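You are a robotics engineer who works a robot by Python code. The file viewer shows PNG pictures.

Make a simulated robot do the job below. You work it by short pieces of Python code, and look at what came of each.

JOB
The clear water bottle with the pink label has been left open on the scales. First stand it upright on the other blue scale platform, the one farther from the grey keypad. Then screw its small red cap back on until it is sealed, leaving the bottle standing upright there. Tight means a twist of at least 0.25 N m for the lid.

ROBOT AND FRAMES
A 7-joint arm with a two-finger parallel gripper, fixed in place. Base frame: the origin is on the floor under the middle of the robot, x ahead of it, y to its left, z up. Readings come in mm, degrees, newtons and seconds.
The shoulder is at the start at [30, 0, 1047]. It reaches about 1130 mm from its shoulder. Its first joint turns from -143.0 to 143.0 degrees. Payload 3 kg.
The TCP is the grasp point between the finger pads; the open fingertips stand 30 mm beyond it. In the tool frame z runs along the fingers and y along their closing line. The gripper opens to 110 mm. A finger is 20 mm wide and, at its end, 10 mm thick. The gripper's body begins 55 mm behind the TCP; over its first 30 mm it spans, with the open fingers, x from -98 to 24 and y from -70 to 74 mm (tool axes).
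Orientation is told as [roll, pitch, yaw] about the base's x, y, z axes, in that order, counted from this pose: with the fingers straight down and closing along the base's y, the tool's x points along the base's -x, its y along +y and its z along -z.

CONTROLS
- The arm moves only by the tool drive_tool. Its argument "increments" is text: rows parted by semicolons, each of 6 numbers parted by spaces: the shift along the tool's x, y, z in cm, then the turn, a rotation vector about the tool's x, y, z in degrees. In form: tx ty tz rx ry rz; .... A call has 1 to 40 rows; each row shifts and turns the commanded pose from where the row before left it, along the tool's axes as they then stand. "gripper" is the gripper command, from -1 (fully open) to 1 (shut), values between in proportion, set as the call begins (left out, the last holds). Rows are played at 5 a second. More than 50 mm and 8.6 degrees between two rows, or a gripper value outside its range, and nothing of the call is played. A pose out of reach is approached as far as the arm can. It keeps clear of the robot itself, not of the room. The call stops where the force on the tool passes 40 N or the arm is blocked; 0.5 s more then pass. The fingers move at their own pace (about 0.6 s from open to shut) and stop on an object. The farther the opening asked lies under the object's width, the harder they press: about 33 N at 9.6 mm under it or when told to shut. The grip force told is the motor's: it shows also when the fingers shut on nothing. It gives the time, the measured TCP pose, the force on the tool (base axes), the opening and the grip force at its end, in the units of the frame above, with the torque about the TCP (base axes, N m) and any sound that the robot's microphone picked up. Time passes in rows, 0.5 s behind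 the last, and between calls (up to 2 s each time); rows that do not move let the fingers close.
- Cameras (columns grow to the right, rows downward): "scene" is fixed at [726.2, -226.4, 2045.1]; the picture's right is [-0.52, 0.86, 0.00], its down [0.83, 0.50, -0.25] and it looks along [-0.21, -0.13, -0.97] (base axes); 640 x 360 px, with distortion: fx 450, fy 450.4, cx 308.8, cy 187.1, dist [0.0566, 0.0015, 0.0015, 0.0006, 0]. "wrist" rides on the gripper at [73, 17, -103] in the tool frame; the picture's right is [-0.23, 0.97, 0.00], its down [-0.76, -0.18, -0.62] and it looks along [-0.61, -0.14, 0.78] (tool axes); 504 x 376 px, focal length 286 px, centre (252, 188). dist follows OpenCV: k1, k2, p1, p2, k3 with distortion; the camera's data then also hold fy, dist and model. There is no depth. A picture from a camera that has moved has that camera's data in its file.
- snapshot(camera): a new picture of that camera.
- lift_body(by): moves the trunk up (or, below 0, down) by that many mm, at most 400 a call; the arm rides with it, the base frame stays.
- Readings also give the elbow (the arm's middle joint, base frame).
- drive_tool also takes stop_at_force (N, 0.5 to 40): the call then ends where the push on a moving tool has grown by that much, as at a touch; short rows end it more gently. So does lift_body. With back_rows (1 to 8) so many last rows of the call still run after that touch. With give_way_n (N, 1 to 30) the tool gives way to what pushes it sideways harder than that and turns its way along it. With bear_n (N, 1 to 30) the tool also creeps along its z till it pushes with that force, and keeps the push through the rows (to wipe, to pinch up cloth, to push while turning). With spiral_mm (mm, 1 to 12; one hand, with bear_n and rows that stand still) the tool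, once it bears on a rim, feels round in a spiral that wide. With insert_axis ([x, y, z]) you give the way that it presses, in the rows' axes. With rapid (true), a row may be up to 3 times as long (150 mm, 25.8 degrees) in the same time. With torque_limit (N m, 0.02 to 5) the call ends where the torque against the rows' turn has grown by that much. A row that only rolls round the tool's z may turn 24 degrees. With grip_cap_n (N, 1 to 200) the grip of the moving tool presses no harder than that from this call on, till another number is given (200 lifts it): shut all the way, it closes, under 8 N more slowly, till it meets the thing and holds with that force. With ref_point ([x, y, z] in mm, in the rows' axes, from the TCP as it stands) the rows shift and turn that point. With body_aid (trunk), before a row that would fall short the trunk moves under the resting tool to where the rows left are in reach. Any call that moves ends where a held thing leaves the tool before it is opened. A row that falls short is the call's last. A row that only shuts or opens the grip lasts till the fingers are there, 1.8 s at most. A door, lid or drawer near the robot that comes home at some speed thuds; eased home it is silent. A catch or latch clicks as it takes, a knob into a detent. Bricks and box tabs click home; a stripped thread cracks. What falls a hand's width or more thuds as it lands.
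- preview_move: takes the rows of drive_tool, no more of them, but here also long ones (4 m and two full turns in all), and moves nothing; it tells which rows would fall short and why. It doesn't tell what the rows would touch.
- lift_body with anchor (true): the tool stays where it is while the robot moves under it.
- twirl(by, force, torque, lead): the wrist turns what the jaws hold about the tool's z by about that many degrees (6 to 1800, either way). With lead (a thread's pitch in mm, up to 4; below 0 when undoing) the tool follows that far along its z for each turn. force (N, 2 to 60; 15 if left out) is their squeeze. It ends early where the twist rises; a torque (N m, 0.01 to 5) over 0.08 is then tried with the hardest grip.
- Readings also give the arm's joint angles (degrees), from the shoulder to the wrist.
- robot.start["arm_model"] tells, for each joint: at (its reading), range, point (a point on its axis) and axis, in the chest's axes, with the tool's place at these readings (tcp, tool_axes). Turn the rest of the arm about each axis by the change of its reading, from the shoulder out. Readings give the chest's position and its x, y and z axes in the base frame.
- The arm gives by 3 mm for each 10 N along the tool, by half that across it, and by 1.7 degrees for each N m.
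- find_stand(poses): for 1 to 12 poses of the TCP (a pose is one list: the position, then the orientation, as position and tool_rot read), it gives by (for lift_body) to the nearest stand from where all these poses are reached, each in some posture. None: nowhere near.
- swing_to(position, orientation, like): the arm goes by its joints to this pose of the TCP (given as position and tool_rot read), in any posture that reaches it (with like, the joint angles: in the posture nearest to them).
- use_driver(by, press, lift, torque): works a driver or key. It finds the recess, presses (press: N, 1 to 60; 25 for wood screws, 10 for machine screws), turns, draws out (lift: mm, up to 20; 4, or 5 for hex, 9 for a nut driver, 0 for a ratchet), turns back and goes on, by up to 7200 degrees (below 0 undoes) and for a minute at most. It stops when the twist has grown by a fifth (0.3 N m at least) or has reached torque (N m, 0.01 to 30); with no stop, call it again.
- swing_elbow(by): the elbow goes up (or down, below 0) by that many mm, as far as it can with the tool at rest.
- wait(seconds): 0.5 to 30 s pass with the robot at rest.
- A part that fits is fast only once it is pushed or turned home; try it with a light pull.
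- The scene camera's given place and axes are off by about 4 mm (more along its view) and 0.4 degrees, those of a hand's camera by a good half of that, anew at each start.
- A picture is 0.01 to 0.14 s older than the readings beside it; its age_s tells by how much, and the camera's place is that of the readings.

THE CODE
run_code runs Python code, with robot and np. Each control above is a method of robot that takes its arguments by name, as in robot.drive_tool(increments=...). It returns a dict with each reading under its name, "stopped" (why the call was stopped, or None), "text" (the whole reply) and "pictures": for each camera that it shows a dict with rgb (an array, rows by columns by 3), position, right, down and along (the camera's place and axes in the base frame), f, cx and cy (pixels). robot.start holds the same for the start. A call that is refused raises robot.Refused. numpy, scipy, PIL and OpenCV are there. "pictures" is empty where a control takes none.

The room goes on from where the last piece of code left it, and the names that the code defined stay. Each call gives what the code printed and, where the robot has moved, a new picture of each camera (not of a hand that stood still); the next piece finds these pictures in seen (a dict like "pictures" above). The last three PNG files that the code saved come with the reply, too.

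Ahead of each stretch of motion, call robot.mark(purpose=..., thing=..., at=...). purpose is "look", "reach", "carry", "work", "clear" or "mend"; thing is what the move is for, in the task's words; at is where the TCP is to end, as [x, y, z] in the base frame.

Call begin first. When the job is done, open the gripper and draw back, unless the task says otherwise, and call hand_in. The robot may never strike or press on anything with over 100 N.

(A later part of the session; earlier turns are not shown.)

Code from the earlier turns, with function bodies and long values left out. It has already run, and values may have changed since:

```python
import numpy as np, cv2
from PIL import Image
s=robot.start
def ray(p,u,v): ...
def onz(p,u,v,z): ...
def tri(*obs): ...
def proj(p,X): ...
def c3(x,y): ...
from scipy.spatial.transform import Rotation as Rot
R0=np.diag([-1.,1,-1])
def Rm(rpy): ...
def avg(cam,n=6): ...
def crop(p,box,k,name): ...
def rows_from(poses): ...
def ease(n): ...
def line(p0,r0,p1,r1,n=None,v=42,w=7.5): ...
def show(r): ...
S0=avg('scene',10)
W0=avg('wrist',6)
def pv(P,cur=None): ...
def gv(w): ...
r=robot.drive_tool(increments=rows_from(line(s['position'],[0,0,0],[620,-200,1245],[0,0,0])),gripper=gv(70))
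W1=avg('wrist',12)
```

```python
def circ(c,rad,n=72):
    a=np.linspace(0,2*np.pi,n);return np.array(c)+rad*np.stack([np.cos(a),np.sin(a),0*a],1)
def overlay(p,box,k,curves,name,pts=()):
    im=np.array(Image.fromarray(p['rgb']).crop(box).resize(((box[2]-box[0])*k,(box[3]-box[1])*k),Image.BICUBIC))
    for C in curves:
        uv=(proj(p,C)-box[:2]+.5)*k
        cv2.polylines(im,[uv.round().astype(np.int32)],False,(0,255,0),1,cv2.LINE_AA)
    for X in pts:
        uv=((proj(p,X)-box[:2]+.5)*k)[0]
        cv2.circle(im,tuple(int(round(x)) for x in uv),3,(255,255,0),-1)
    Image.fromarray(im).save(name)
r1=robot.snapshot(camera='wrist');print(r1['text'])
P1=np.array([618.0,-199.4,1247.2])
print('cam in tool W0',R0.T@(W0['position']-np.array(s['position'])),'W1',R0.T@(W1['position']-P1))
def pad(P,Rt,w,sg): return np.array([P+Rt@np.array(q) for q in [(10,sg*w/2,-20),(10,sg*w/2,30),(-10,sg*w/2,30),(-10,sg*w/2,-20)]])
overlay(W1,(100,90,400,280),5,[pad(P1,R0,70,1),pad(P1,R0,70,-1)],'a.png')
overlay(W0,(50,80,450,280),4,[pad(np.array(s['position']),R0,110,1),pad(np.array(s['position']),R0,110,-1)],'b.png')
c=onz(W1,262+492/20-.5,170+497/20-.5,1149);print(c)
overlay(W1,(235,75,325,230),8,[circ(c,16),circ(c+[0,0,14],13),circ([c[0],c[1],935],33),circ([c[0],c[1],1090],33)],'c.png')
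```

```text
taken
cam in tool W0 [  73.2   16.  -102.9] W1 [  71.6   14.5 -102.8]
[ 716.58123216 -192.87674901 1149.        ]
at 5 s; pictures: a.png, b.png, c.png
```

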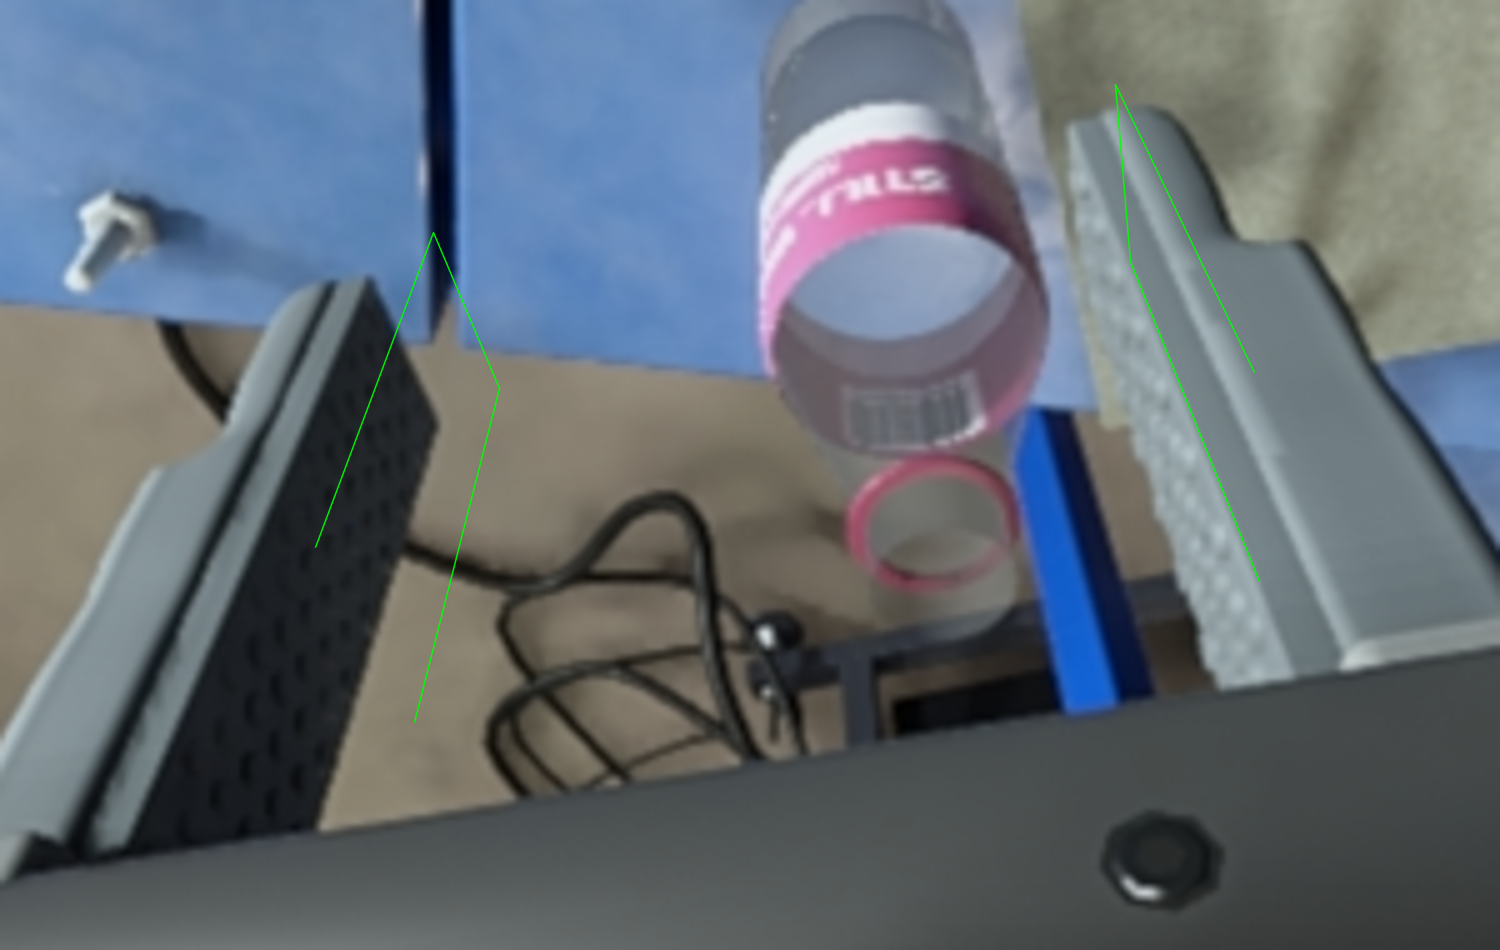

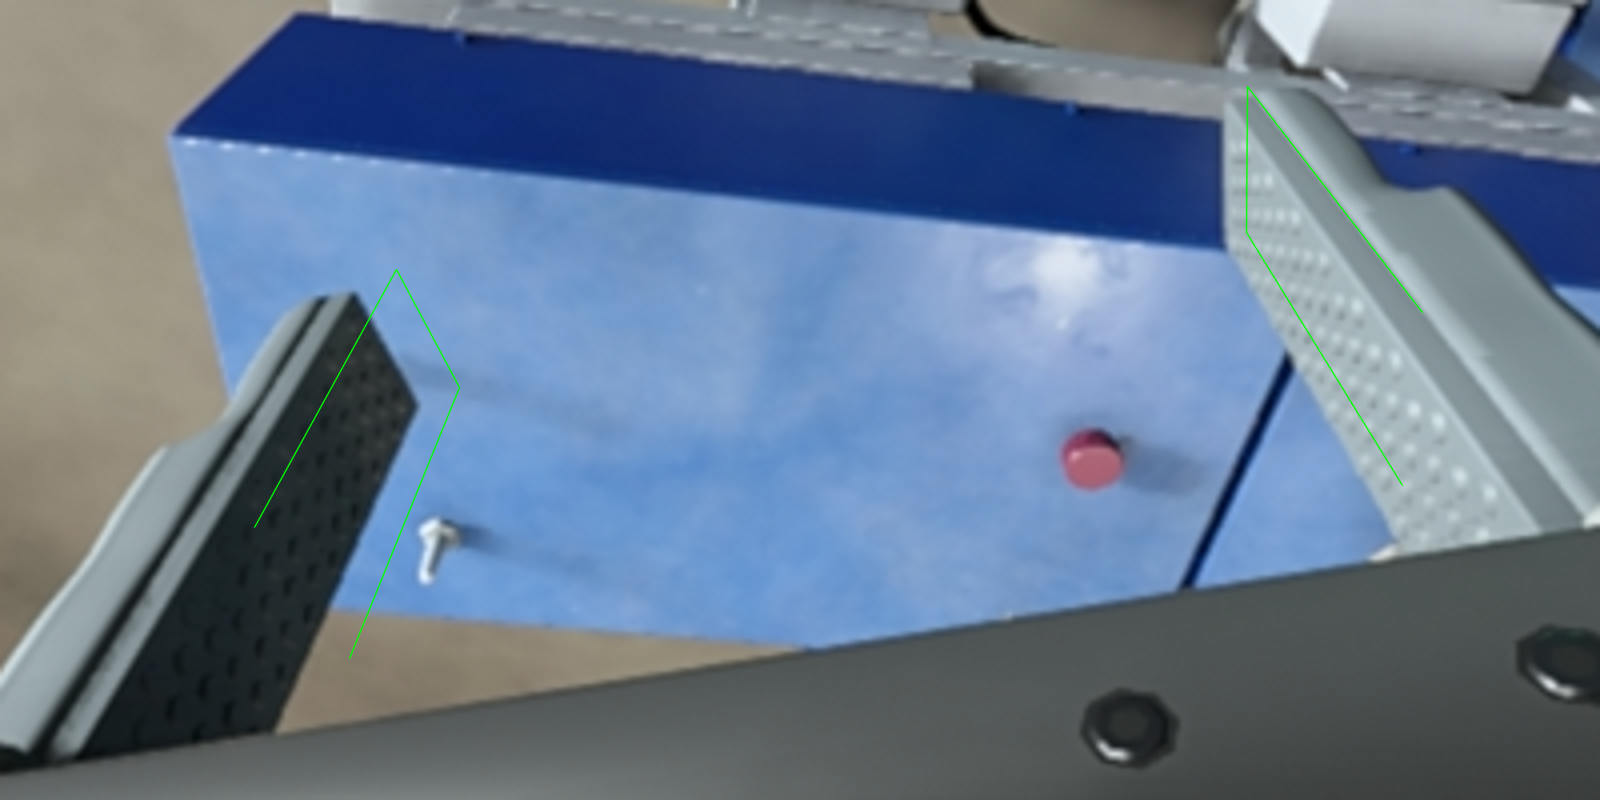

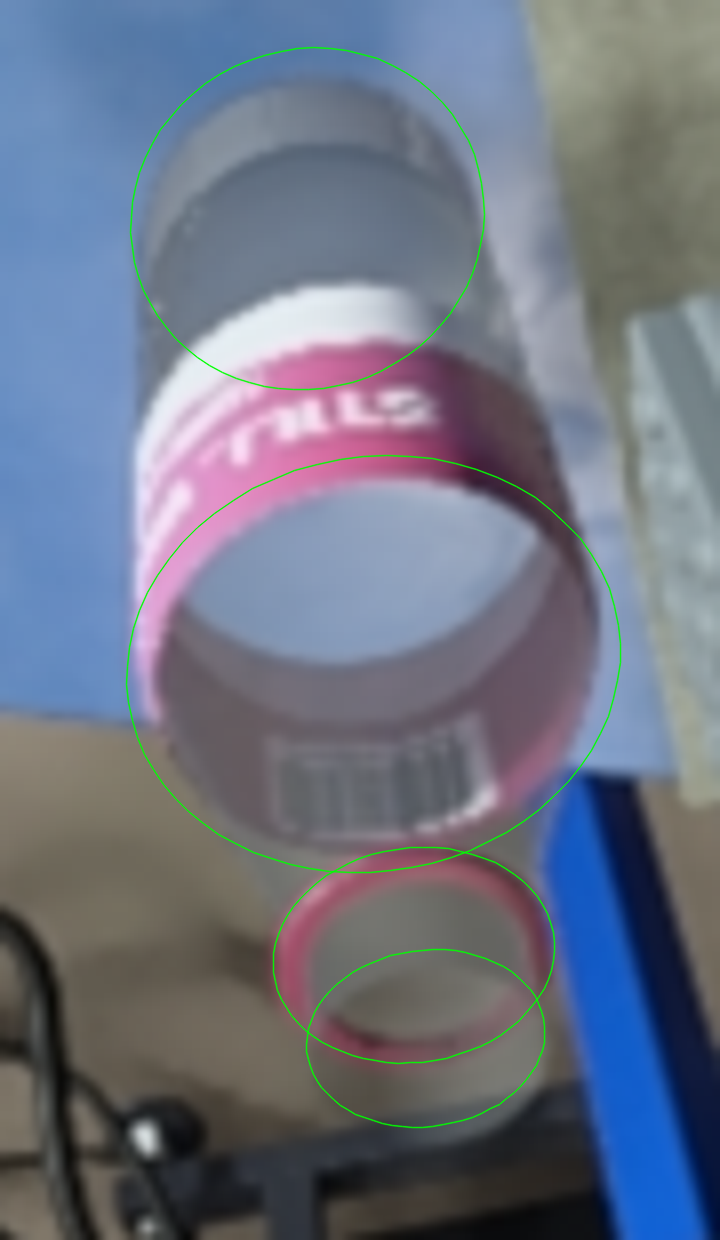

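```python
from scipy.optimize import least_squares
# nominal camera in tool frame
Cn=np.stack([R0.T@W1['right'],R0.T@W1['down'],R0.T@W1['along']],1); Cn0=np.stack([R0.T@W0['right'],R0.T@W0['down'],R0.T@W0['along']],1)
print(Cn.round(4),Cn0.round(4))
Cn=Rot.from_matrix([Cn,Cn0]).mean().as_matrix(); cn=np.array([73.,17,-103])
def k2(x,y,box,k): return np.array([box[0]+x/k-.5,box[1]+y/k-.5])
fobs=[((10,-55,30),k2(354,292,(50,80),4)),((-10,-55,30),k2(418,405,(50,80),4)),((10,55,30),k2(1224,100,(50,80),4)),((-10,55,30),k2(1224,246,(50,80),4)),
((10,-35,30),k2(371,277,(100,90),5)),((-10,-35,30),k2(438,424,(100,90),5)),((10,35,30),k2(1069,126,(100,90),5))]
def ptool(x,X):
    C=Cn@Rot.from_rotvec(x[3:6],degrees=True).as_matrix();q=C.T@(np.array(X,float)-cn-x[:3]);return np.array([252,188])+286.5*q[:2]/q[2]
def res(x): return np.concatenate([(ptool(x,X)-uv)/.6 for X,uv in fobs]+[x[:3]/2.3,x[3:6]/.25])
f=least_squares(res,np.zeros(6));print(f.x.round(2),(f.fun*.6).round(1))
def res2(x): return np.concatenate([(ptool(x,(X[0]*x[6],X[1]+np.sign(X[1])*x[7],X[2]+x[8]))-uv)/.6 for X,uv in fobs]+[x[:3]/2.3,x[3:6]/.25,[(x[6]-1)/.1,x[7]/1,x[8]/1.5]])
f2=least_squares(res2,np.r_[np.zeros(6),1,0,0]);print(f2.x.round(2),(f2.fun*.6).round(1))
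```

```text
[[-2.286e-01 -7.615e-01 -6.065e-01]
 [ 9.735e-01 -1.788e-01 -1.424e-01]
 [ 1.000e-04 -6.230e-01  7.822e-01]] [[-0.2268 -0.7621 -0.6065]
 [ 0.9739 -0.1781 -0.1404]
 [-0.0011 -0.6225  0.7826]]
[-0.75  2.7   5.24 -0.03  0.18  0.12] [-0.4 -0.8  0.4  0.9 -0.   0.2  0.3  0.8  0.1 -1.   1.   0.7 -1.1 -0.7
 -0.2  0.7  1.4 -0.1  0.4  0.3]
[ 0.22  3.17  1.89  0.07  0.11  0.15  0.97  1.01 -0.81] [ 0.  -0.2  0.1  0.2 -0.   0.7  0.3 -0.3 -0.2 -0.3  0.1  0.  -0.3 -0.3
  0.1  0.8  0.5  0.2  0.3  0.4 -0.2  0.6 -0.3]
at 5 s; pictures: none, as the robot has not moved
```

```python
calib=np.array([0.0,3.0,3.0,0.04,0.14,0.14])
def toolpose(p):
    C=np.stack([p['right'],p['down'],p['along']],1); Rt=Rot.from_matrix(C@Cn.T).as_matrix(); return np.array(p['position'])-Rt@cn,Rt
def cal(p,x=None):
    x=calib if x is None else x
    P,Rt=toolpose(p);C=Rt@Cn@Rot.from_rotvec(x[3:6],degrees=True).as_matrix()
    q=dict(p);q['position']=P+Rt@(cn+x[:3]);q['right'],q['down'],q['along']=C.T;return q
print(toolpose(W0)[0],toolpose(W1)[0])
ringW1=k2(492,497,(262,170),20);ringS=k2(471,460,(300,280),16)
print(tri((S0,*ringS),(cal(W1),*ringW1)))
cmd=np.array([620,-200,1245.])
tgt=np.array([714,-189,1212.])
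robot.mark(purpose='reach',thing='clear water bottle with the pink label',at=tgt.tolist())
r=robot.drive_tool(increments=rows_from(line(cmd,[0,0,0],tgt,[0,0,0],n=7)),gripper=gv(56));cmd=tgt
show(r)
W2=avg('wrist',10);print(toolpose(W2)[0])
crop(W2,(0,0,504,376),3,'a.png')
```

```text
[ 222.79703317 -448.3696134  1324.47646244] [ 619.40284206 -202.03037489 1247.02361772]
(array([ 716.6, -188.2, 1146.2]), [1.1, 1.1])
t: 6.8
position: [715.4, -188.7, 1214.7]
tool_rot: [0.0, 0.0, 0.0]
contact_force: [0.8, 1.2, -0.7]
ft_torque: [-0.06, -0.01, 0.01]
width: 56.3
grip_force: 0.0
joint angles: [25.9, 22.9, -6.3, -1.8, 5.2, 39.4, -11.7]
elbow: [486.6, -142.4, 1416.0]
joints allow a turn about the tool's z of: [190.0, -160.0]
trunk travel left (down, up): [-425.0, 65.0]
chest position: [1.0, 0.8, 1130.6]
chest axes: [[1.0, 0.0001, -0.0005], [-0.0001, 1.0, -0.0003], [0.0005, 0.0003, 1.0]]
[ 715.04648069 -190.95376014 1213.05447136]
at 7 s; pictures: scene, wrist, a.png
```

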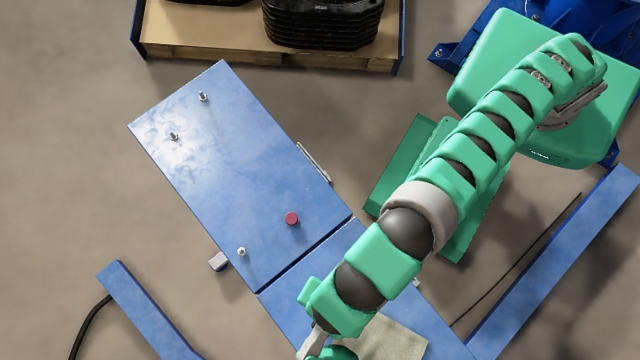

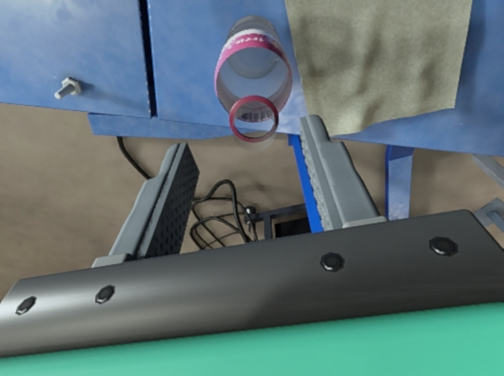

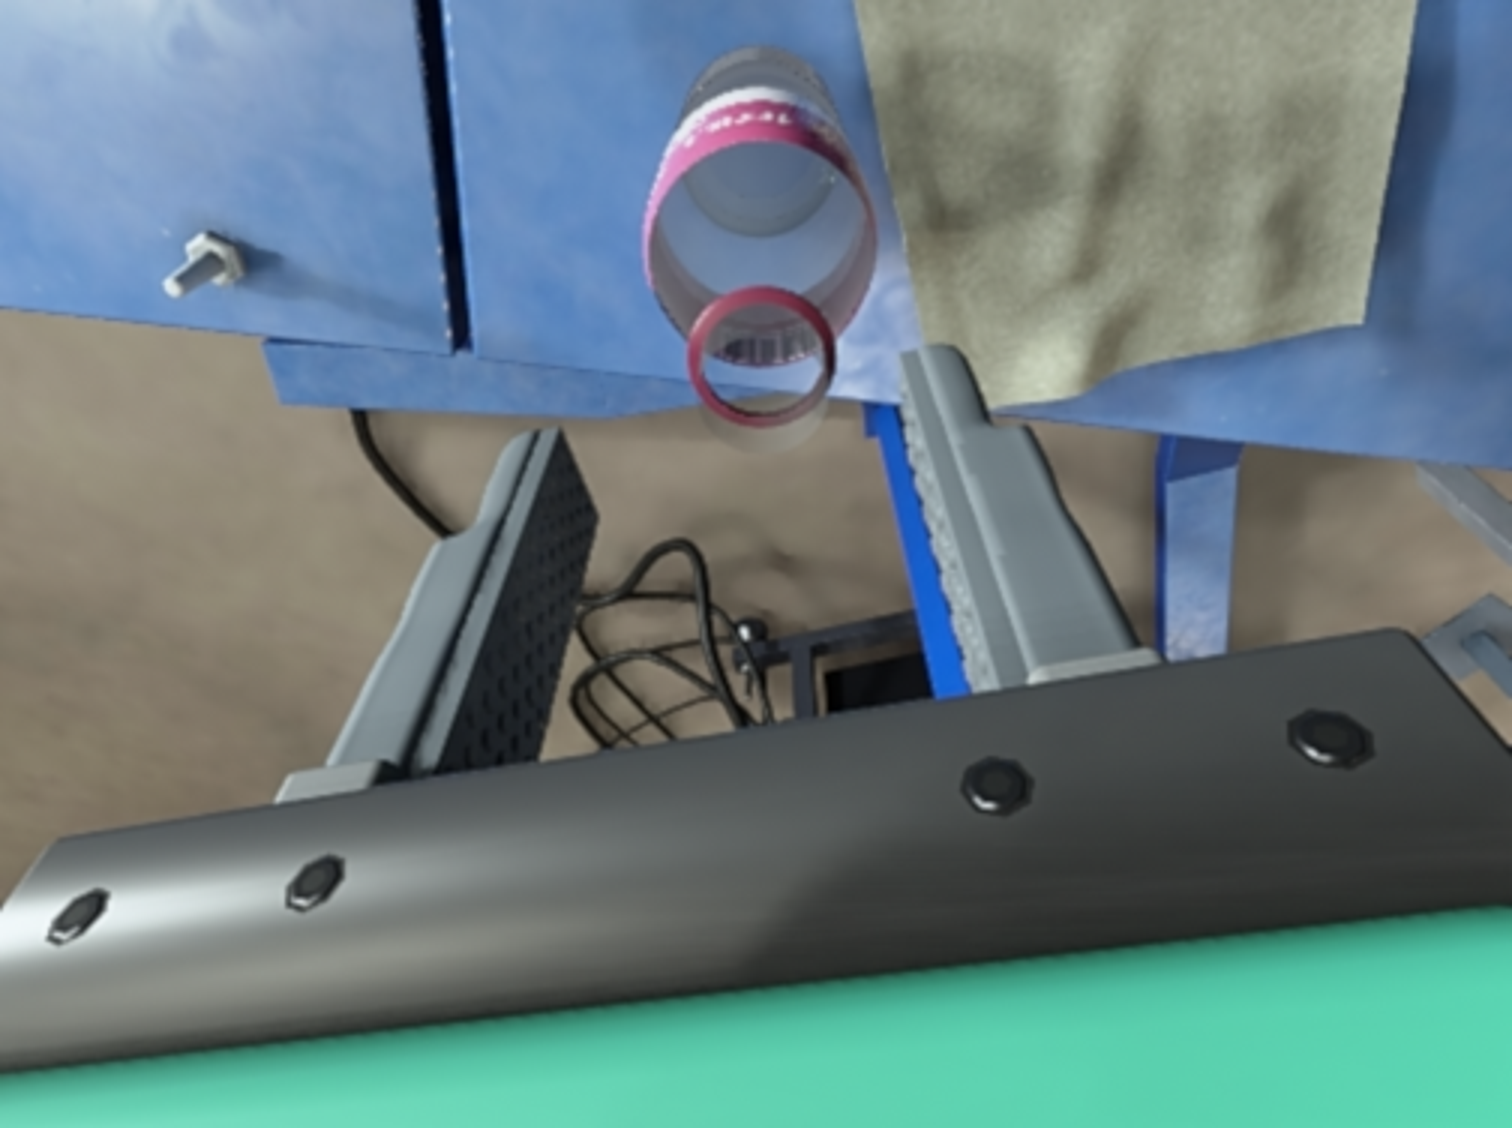

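```python
print(toolpose(r['pictures']['wrist'])[0],r['position'],toolpose(seen['wrist'])[0])
for i in range(3):
    q=robot.snapshot(camera='wrist');print(toolpose(q['pictures']['wrist'])[0], q.keys())
crop(W2,(222,88,288,158),14,'a.png')
```

```text
Traceback (most recent call last):
  File "code11", line 2, in <module>
    print(toolpose(r['pictures']['wrist'])[0],r['position'],toolpose(seen['wrist'])[0])
                   ~~~~~~~~~~~~~^^^^^^^^^
KeyError: 'wrist'
at 7 s; pictures: none, as the robot has not moved
```

```python
print(r['pictures'].keys(),r['position'],toolpose(seen['wrist'])[0])
for i in range(3):
    q=robot.snapshot(camera='wrist');print(toolpose(q['pictures']['wrist'])[0], q.keys())
crop(W2,(222,88,288,158),14,'a.png')
print(Rot.from_matrix(toolpose(W2)[1]@R0.T).as_euler('xyz',degrees=True))
```

```text
dict_keys([]) [715.4, -188.7, 1214.7] [ 715.04648069 -190.95376014 1213.05447136]
[ 715.04648069 -190.95376014 1213.05447136] dict_keys(['stopped', 'text', 'taken', 'pictures'])
[ 715.04648069 -190.95376014 1213.05447136] dict_keys(['stopped', 'text', 'taken', 'pictures'])
[ 715.04648069 -190.95376014 1213.05447136] dict_keys(['stopped', 'text', 'taken', 'pictures'])
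[-0.04340747  0.04589195  0.09762572]
at 7 s; pictures: a.png
```

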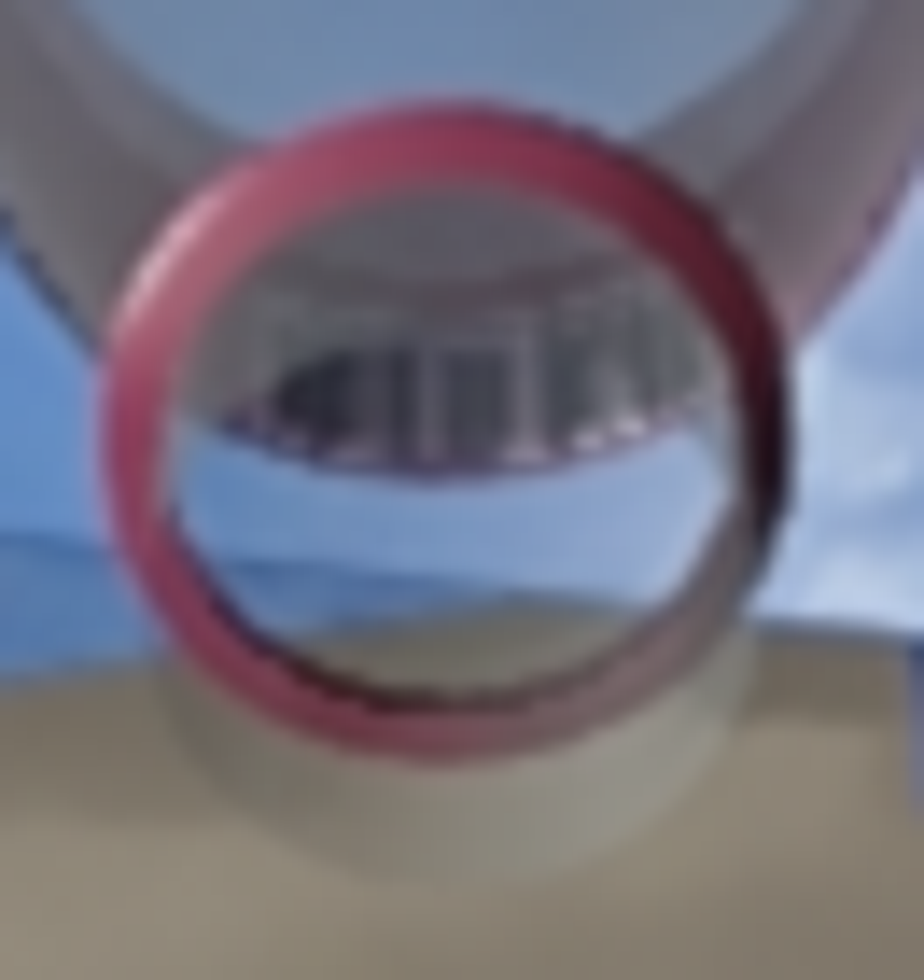

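```python
b2=(222,88);b1=(262,170)
# outline points of the ring
o2=[k2(x,y,b2,14) for x,y in [(98,440),(796,440),(445,97),(445,768)]]
ringW2=k2(447,433,b2,14)
print(tri((cal(W1),*ringW1),(cal(W2),*ringW2)),tri((S0,*ringS),(cal(W1),*ringW1),(cal(W2),*ringW2)))
for z in (1140,1143,1146,1149,1152):
    a=onz(cal(W1),*ringW1,z);b=onz(cal(W2),*ringW2,z)
    d2=np.linalg.norm(onz(cal(W2),*o2[0],z)-onz(cal(W2),*o2[1],z))
    d1=np.linalg.norm(onz(cal(W1),*k2(143,530,b1,20),z)-onz(cal(W1),*k2(843,465,b1,20),z))
    ds=np.linalg.norm(onz(S0,*k2(333,460,(300,280),16),z)-onz(S0,*k2(612,460,(300,280),16),z))
    print(z,a.round(1),b.round(1),(b-toolpose(W2)[0]).round(1),round(d1,1),round(d2,1),round(ds,1))
print('bolt3 tip',tri((cal(W1),*c3(346,438)),(cal(W2),*c3(173,289))))
print('c3',tri((cal(W1),*c3(557,475)),(cal(W2),*c3(453,352))))
print('cap',tri((cal(W1),*k2(432,478,(92,14),20)),(cal(W0),*c3(969,589))))
c=onz(cal(W2),*ringW2,1146)
overlay(cal(W2),(222,88,288,158),14,[circ(c+[0,0,1.5],15.7),circ(c+[0,0,-1.5],15.7),circ(c+[0,0,16],12.7)],'a.png')
c=onz(cal(W1),*ringW1,1146)
overlay(cal(W1),(262,170,312,225),20,[circ(c+[0,0,1.5],15.7),circ(c+[0,0,-1.5],15.7),circ(c+[0,0,16],12.7)],'b.png')
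```

```text
(array([ 719.5, -188.4, 1142.2]), [1.0, 1.0]) (array([ 716.9, -187.8, 1146.2]), [0.8, 1.5, 0.9])
1140 [ 721.7 -189.5 1140. ] [ 720.3 -187.7 1140. ] [  5.3   3.3 -73.1] 32.9 32.3 33.7
1143 [ 719.1 -189.4 1143. ] [ 719.  -187.4 1143. ] [  3.9   3.5 -70.1] 32.4 31.7 33.6
1146 [ 716.6 -189.3 1146. ] [ 717.6 -187.1 1146. ] [  2.5   3.8 -67.1] 31.9 31.2 33.5
1149 [ 714.1 -189.1 1149. ] [ 716.2 -186.8 1149. ] [  1.2   4.1 -64.1] 31.4 30.6 33.4
1152 [ 711.5 -189.  1152. ] [ 714.9 -186.5 1152. ] [ -0.2   4.4 -61.1] 31.0 30.0 33.3
bolt3 tip (array([ 716.7, -438.2,  958.9]), [0.0, 0.0])
c3 (array([ 783. , -354.8,  922.1]), [1.0, 1.0])
cap (array([ 580.3, -368.1,  944.2]), [1.1, 1.1])
at 7 s; pictures: a.png, b.png
```

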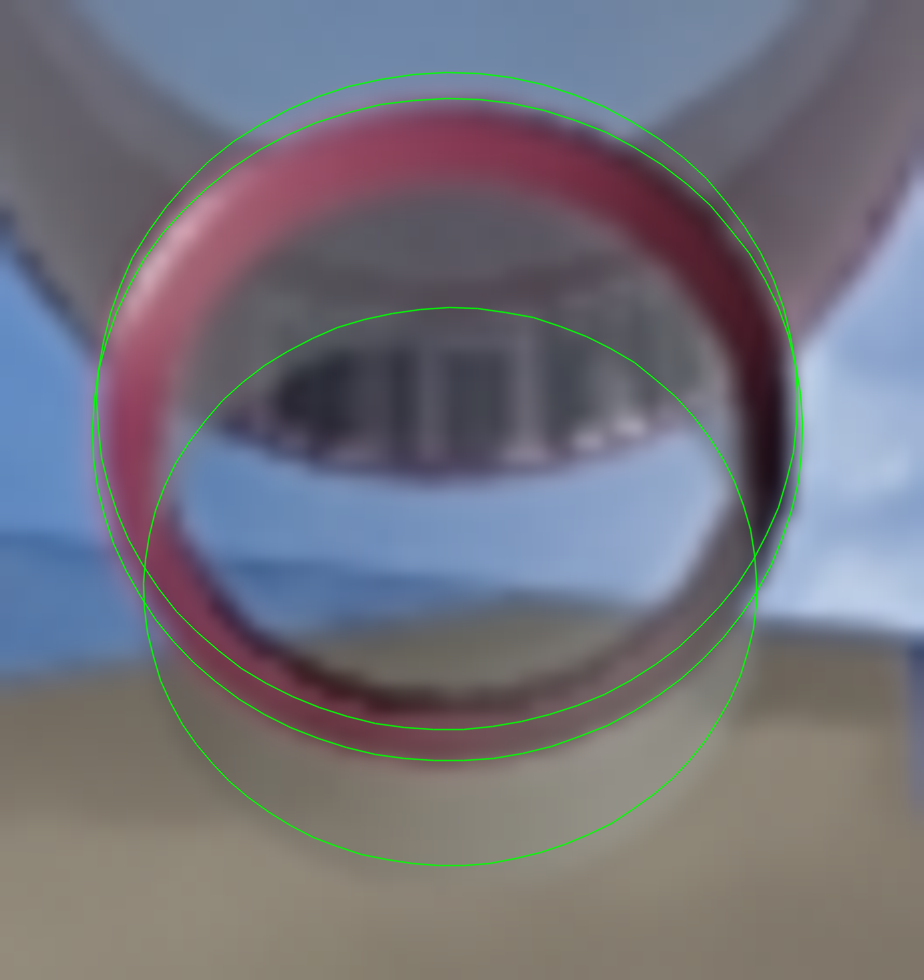

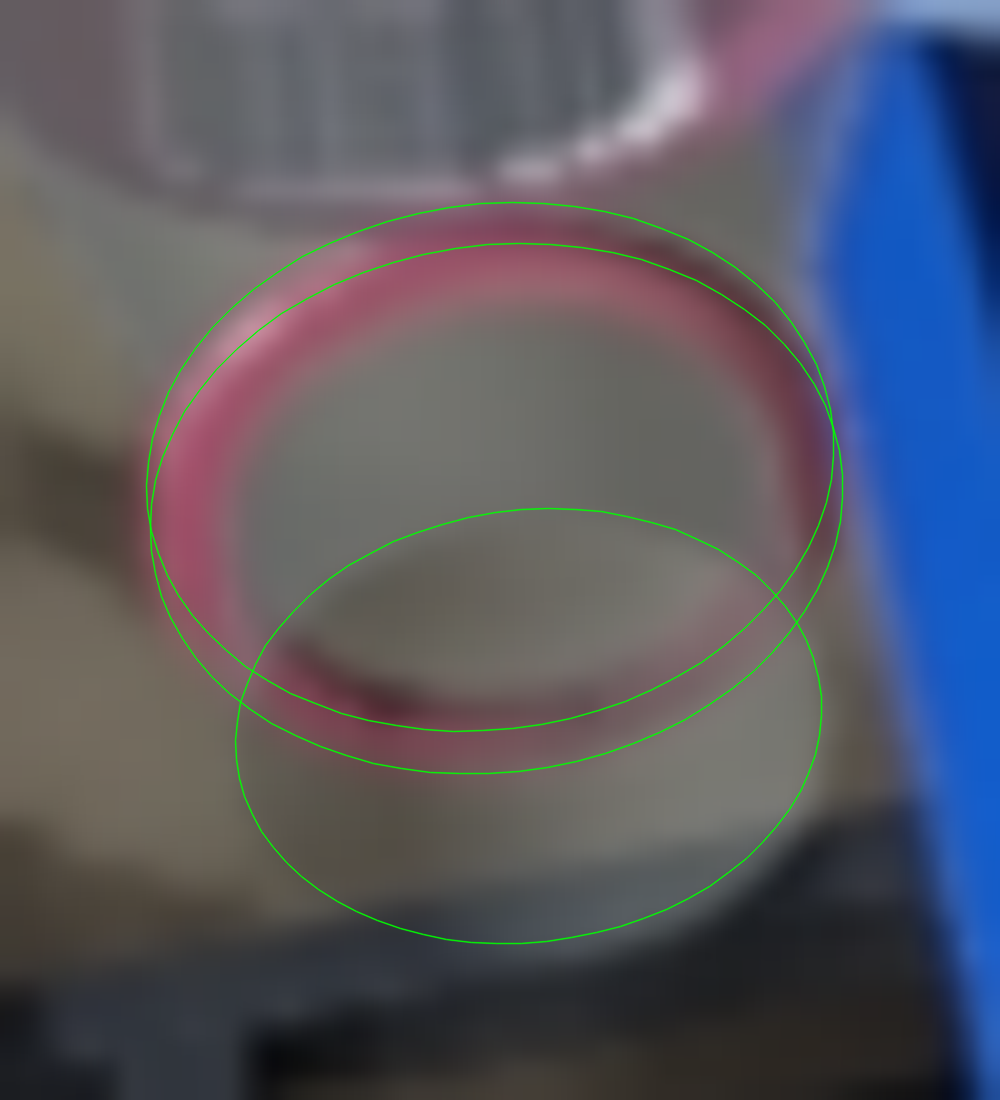

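```python
tgt=np.array([718,-186,1177.])
robot.mark(purpose='reach',thing='clear water bottle with the pink label',at=tgt.tolist())
r=robot.drive_tool(increments=rows_from(line(cmd,[0,0,0],tgt,[0,0,0],n=5)),gripper=gv(46));cmd=tgt
show(r)
W3=avg('wrist',10);print(toolpose(W3)[0])
crop(W3,(180,90,330,220),8,'a.png')
```

```text
t: 8.1
position: [717.1, -184.1, 1178.2]
tool_rot: [0.0, 0.1, 0.0]
contact_force: [0.6, -0.4, 0.4]
ft_torque: [-0.01, 0.02, 0.01]
width: 46.1
grip_force: 0.2
joint angles: [20.3, 21.5, -3.3, 2.4, 3.0, 35.3, -13.6]
elbow: [484.9, -128.1, 1422.7]
joints allow a turn about the tool's z of: [190.0, -160.0]
trunk travel left (down, up): [-425.0, 65.0]
chest position: [0.7, 0.0, 1130.5]
chest axes: [[1.0, 0.0001, -0.0008], [-0.0001, 1.0, 0.0], [0.0008, 0.0, 1.0]]
[ 717.65981754 -186.15217267 1177.39291572]
at 8 s; pictures: scene, wrist, a.png
```

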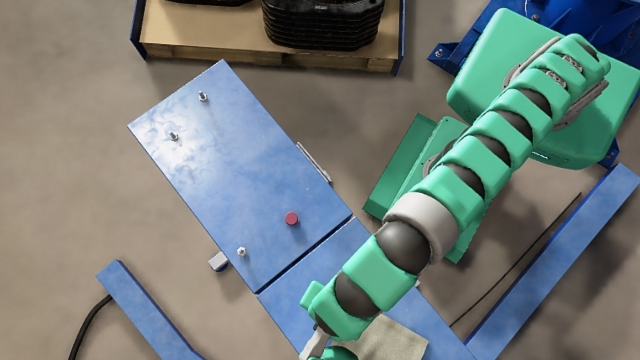

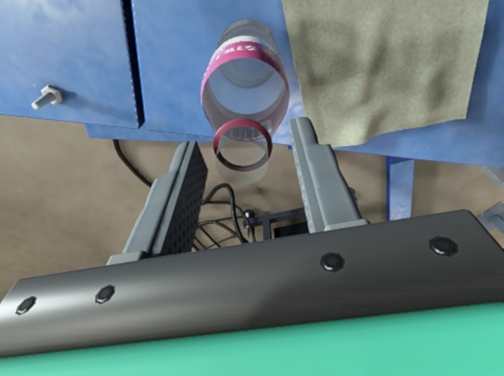

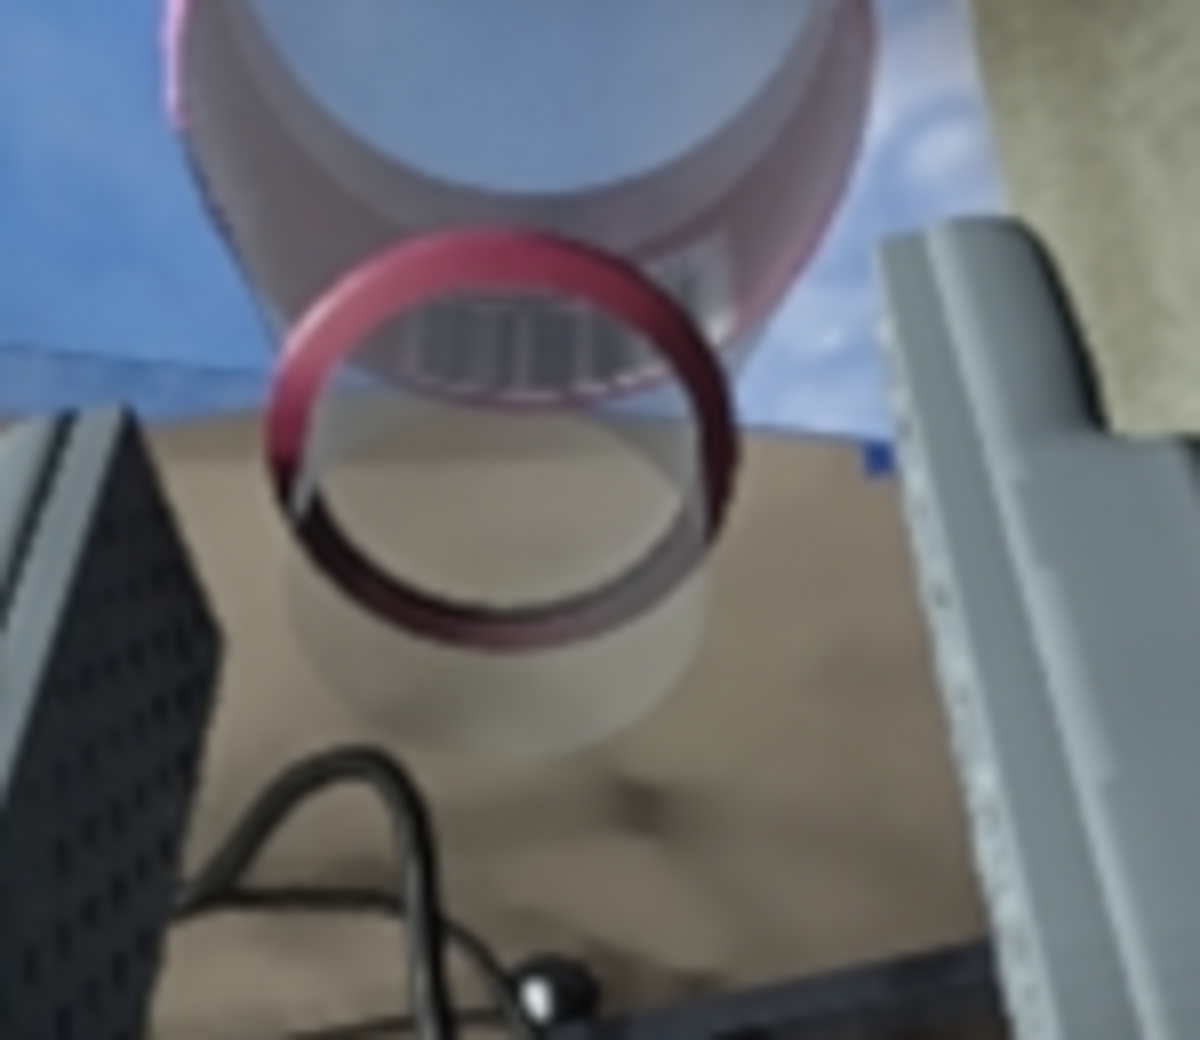

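```python
def bbox_cyl(p,c,rad,h):
    uv=np.vstack([proj(p,circ(np.array(c)+[0,0,h/2],rad,180)),proj(p,circ(np.array(c)-[0,0,h/2],rad,180))])
    return np.array([uv[:,0].min(),uv[:,1].min(),uv[:,0].max(),uv[:,1].max()])
def bb(x0,y0,x1,y1,box,k): return np.r_[k2(x0,y0,box,k),k2(x1,y1,box,k)]
obsR=[(W1,bb(143,212,843,780,b1,20)),(W2,bb(99,99,796,767,b2,14)),(W3,bb(265,227,740,651,(180,90),8))]
def shifted(p,d):
    q=dict(p);q['position']=np.array(p['position'])+d;return q
def res(x):
    o=[(bbox_cyl(shifted(cal(p),x[5+3*i:8+3*i]),x[:3],x[3],x[4])-b)/.25 for i,(p,b) in enumerate(obsR)]
    return np.concatenate(o+[x[5:]/.8,[(x[4]-3)/1]])
f=least_squares(res,np.r_[718,-187,1144,15.5,3,np.zeros(9)]);print(f.x.round(2),f.fun.round(1))
print('sd',np.sqrt(np.diag(np.linalg.inv(f.jac.T@f.jac))).round(2)[:5])
rel=f.x[:3]-toolpose(W3)[0]-f.x[11:14];print('rel',rel)
c=f.x[:3]-f.x[11:14];P3,Rt3=toolpose(W3)
overlay(cal(W3),(180,90,330,220),8,[circ(c+[0,0,f.x[4]/2],f.x[3]),circ(c-[0,0,f.x[4]/2],f.x[3]),circ(c+[0,0,17],12.5),pad(P3,Rt3,46,1),pad(P3,Rt3,46,-1)],'a.png')
```

```text
[ 7.22360e+02 -1.88970e+02  1.13841e+03  1.63000e+01  2.12000e+00
 -4.30000e-01  6.30000e-01 -8.10000e-01  2.60000e-01 -8.80000e-01
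  5.40000e-01  1.70000e-01  2.50000e-01  2.70000e-01] [ 0.4  0.6 -0.2 -1.  -0.4 -0.   0.2  0.2  0.6 -0.8 -0.5  0.9 -0.5  0.8
 -1.   0.3 -1.1  0.7  0.2  0.3  0.3 -0.9]
sd [1.51 0.52 2.39 0.26 0.38]
rel [  4.52759455  -3.06899343 -39.25560194]
at 8 s; pictures: a.png
```

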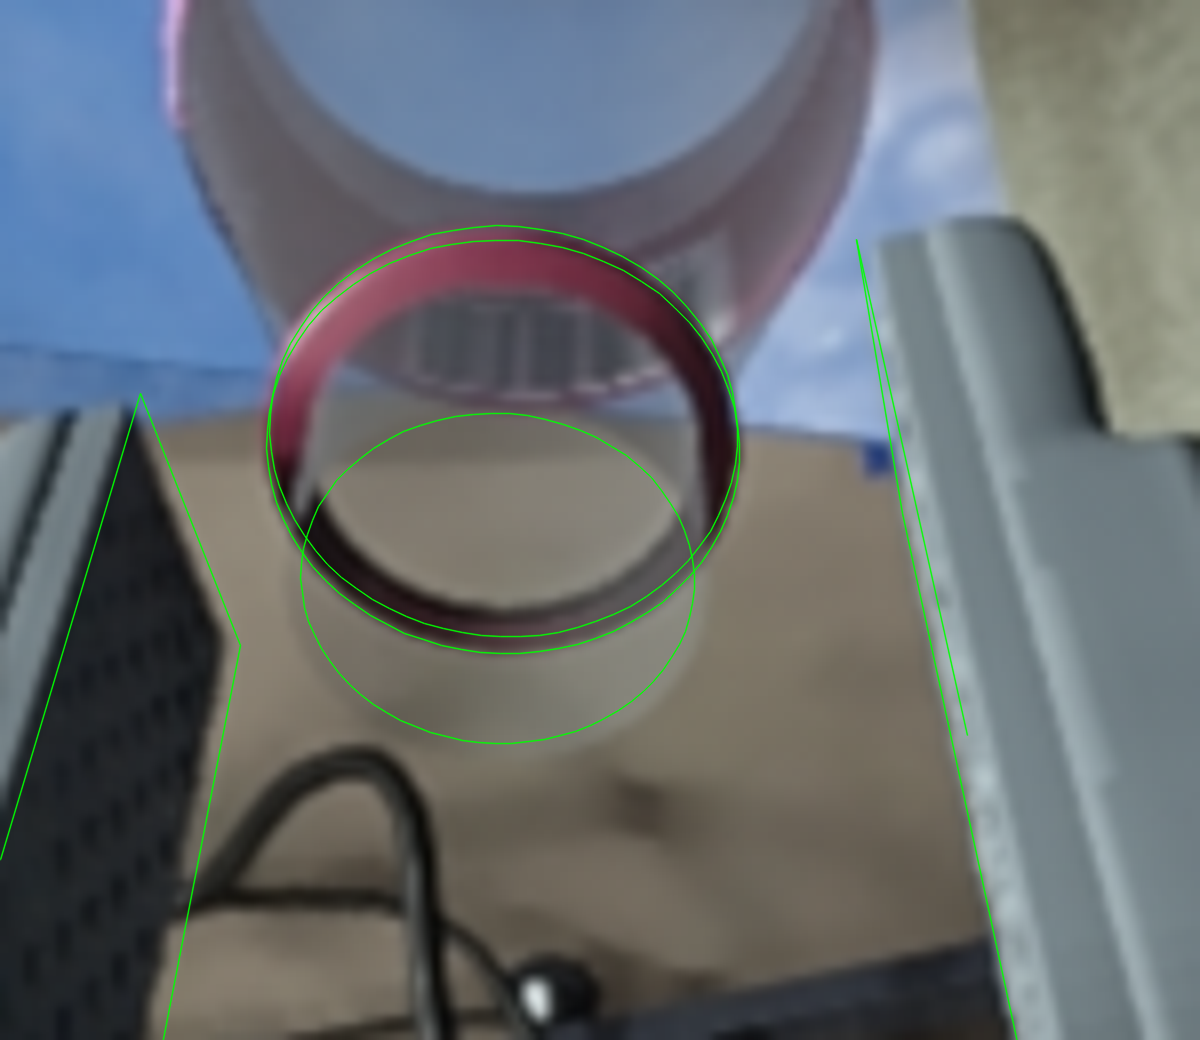

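```python
tgt=cmd+[4,-3,-6.]
robot.mark(purpose='reach',thing='clear water bottle with the pink label',at=tgt.tolist())
r=robot.drive_tool(increments=rows_from(line(cmd,[0,0,0],tgt,[0,0,0],n=2)),gripper=gv(40));cmd=tgt
print(r['position'],r['contact_force'])
Z='0 0 0 0 0 0'
r=robot.drive_tool(increments='; '.join([Z]*5),gripper=1,grip_cap_n=22)
show(r)
W4=avg('wrist',10);print(toolpose(W4)[0])
crop(W4,(180,90,330,220),8,'a.png')
```

```text
[722.4, -187.6, 1171.4] [0.5, -0.2, -0.1]
t: 10.9
position: [722.0, -187.7, 1171.5]
tool_rot: [0.0, 0.2, 0.0]
contact_force: [0.9, -0.4, 1.0]
mean force: [-0.05, -0.12, 0.12]
ft_torque: [-0.08, -0.04, 0.02]
width: 26.2
grip_force: 20.0
joint angles: [20.3, 22.2, -3.3, 1.5, 2.6, 35.8, -13.6]
elbow: [485.3, -129.7, 1408.2]
joints allow a turn about the tool's z of: [190.0, -160.0]
trunk travel left (down, up): [-425.0, 65.0]
chest position: [0.7, 0.0, 1130.5]
chest axes: [[1.0, 0.0, -0.0008], [0.0, 1.0, 0.0], [0.0008, 0.0, 1.0]]
[ 723.60337092 -188.98582751 1171.80458171]
at 11 s; pictures: scene, wrist, a.png
```

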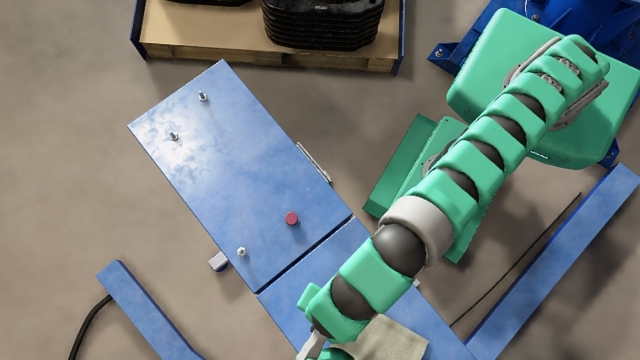

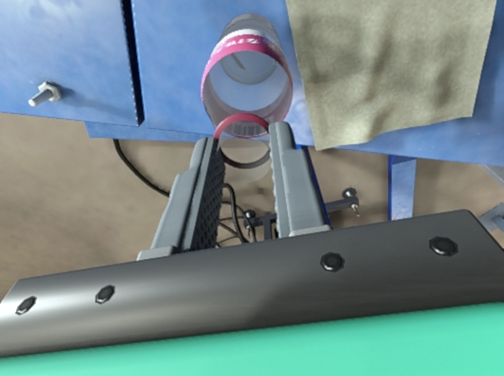

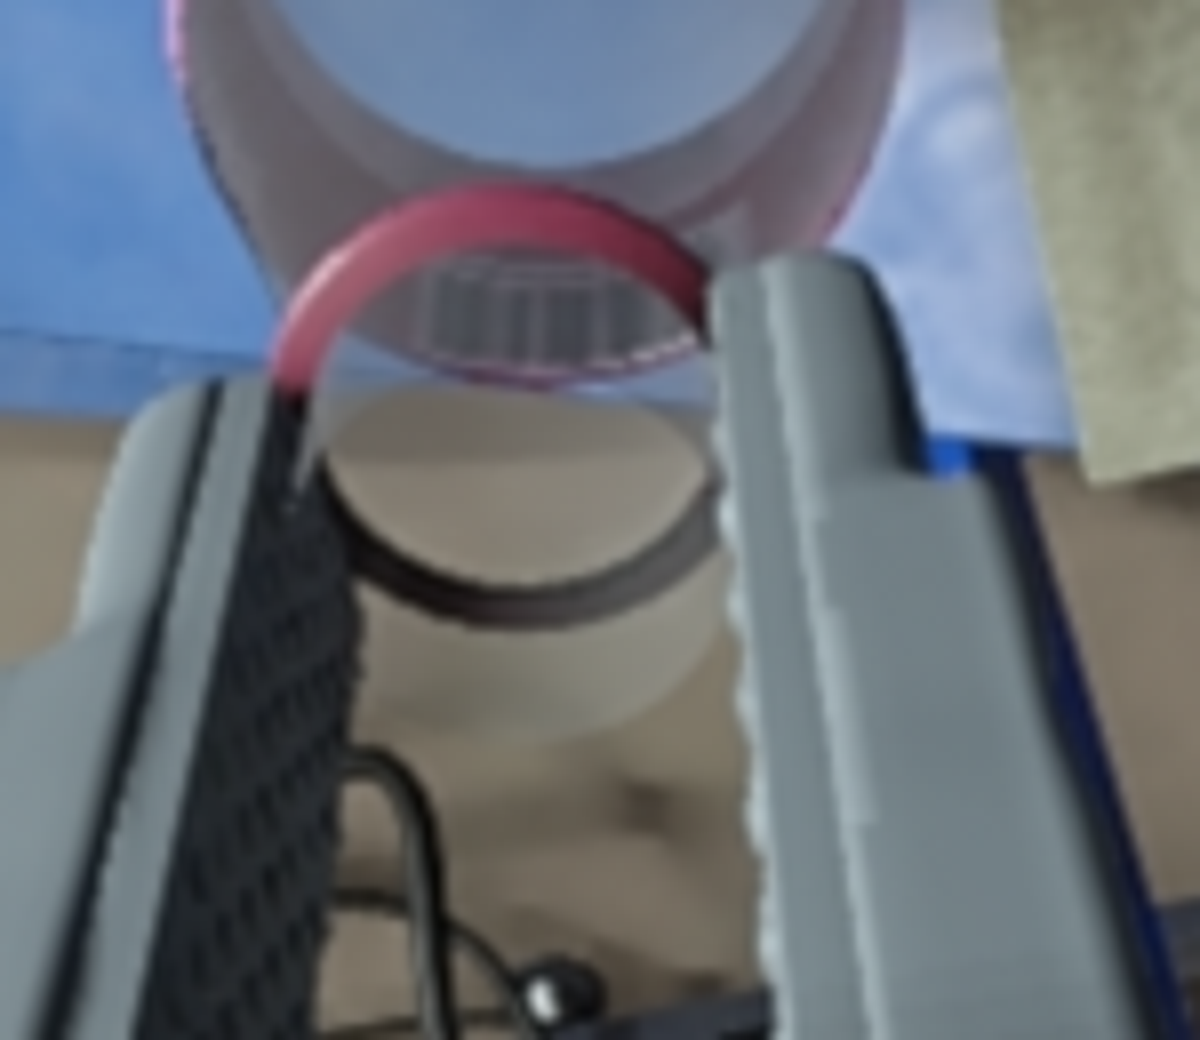

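```python
def bez(pts,r0,r1,n,rot_span=(0,1)):
    pts=[np.array(p,float) for p in pts];r0=np.array(r0,float);r1=np.array(r1,float)
    from math import comb
    m=len(pts)-1
    u=np.linspace(0,1,400);C=sum(comb(m,i)*np.outer((1-u)**(m-i)*u**i,pts[i]) for i in range(m+1))
    L=np.r_[0,np.cumsum(np.linalg.norm(np.diff(C,axis=0),axis=1))];L/=L[-1]
    out=[]
    for e in ease(n):
        p=np.array([np.interp(e,L,C[:,j]) for j in range(3)])
        a=np.clip((e-rot_span[0])/(rot_span[1]-rot_span[0]),0,1)
        out.append((p,Rm(r0+(r1-r0)*a)))
    return out
YAW=105
B=np.array([475,-530.])
path=bez([cmd,cmd+[0,0,62],cmd+[-10,-14,62],[B[0]+10,B[1]+14,1228],[*B,1228],[*B,1183]],[0,0,0],[0,0,YAW],24,(0.04,.97))
for p,R in path: print(p.round(0),end=' ')
rows=rows_from(path);print(np.abs(np.array([list(map(float,x.split())) for x in rows.split(';')])).max(0))
print(robot.preview_move(increments=rows)['text'])
rest=[path[-1],(np.array([*B,1210]),Rm([0,0,YAW])),(np.array([579,-369,1200]),Rm([0,0,YAW])),(np.array([579,-369,960]),Rm([0,0,YAW])),(np.array([579,-369,1200]),Rm([0,0,YAW])),(np.array([*B,1200]),Rm([0,0,YAW])),(np.array([*B,1170]),Rm([0,0,YAW])),(np.array([*B,1170]),Rm([0,0,YAW-110])),(np.array([*B,1170]),Rm([0,0,YAW-220])),(np.array([*B,1170]),Rm([0,0,YAW-320]))]
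print(robot.preview_move(increments=rows+'; '+rows_from(rest))['text'])
```

```text
[ 722. -189. 1171.] [ 722. -189. 1173.] [ 722. -189. 1179.] [ 721. -190. 1189.] [ 717. -195. 1201.] [ 709. -207. 1210.] [ 698. -222. 1216.] [ 685. -240. 1221.] [ 670. -261. 1223.] [ 654. -283. 1225.] [ 637. -307. 1226.] [ 619. -331. 1227.] [ 601. -356. 1227.] [ 583. -380. 1227.] [ 566. -405. 1226.] [ 549. -428. 1225.] [ 533. -451. 1223.] [ 518. -471. 1221.] [ 504. -490. 1218.] [ 493. -506. 1214.] [ 483. -519. 1209.] [ 477. -527. 1200.] [ 475. -530. 1191.] [ 475. -530. 1185.] [ 475. -530. 1183.] [3.055  1.5177 1.1889 0.     0.     7.3684]
every row is in reach
every row is in reach
at 11 s; pictures: scene, wrist
```

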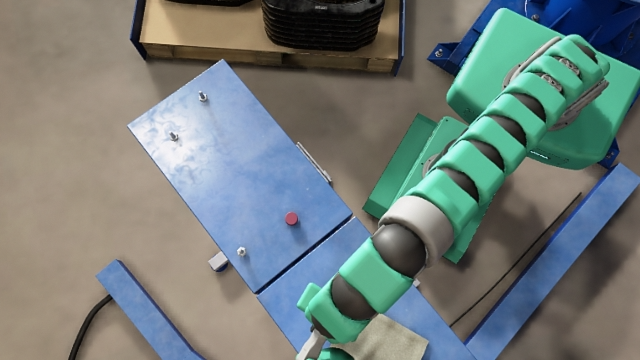

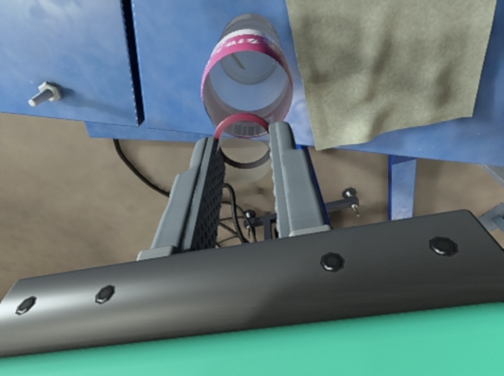

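```python
robot.mark(purpose='carry',thing='clear water bottle with the pink label',at=[475,-530,1171])
r=robot.drive_tool(increments=rows+'; '+Z+'; '+Z);cmd=path[-1][0]
show(r)
W5=avg('wrist',8);print(toolpose(W5)[0])
crop(W5,(150,0,350,220),6,'a.png')
```

```text
t: 13.4
position: [654.3, -287.3, 1226.6]
tool_rot: [-0.1, -0.3, 30.7]
contact_force: [-0.3, -2.0, -0.2]
ft_torque: [0.15, -0.03, 0.0]
width: 0.0
grip_force: 0.0
joint angles: [30.9, 19.1, -3.8, 3.7, 4.5, 35.7, -53.8]
elbow: [433.0, -189.6, 1465.2]
joints allow a turn about the tool's z of: [230.0, -120.0]
trunk travel left (down, up): [-426.0, 64.0]
chest position: [0.9, -0.7, 1130.3]
chest axes: [[1.0, -0.0001, -0.0001], [0.0001, 1.0, 0.0014], [0.0001, -0.0014, 1.0]]
stopped in row 11: the held thing left the tool; the commanded pose is now the measured one
[ 653.94886859 -286.42484415 1226.96574982]
at 13 s; pictures: scene, wrist, a.png
```

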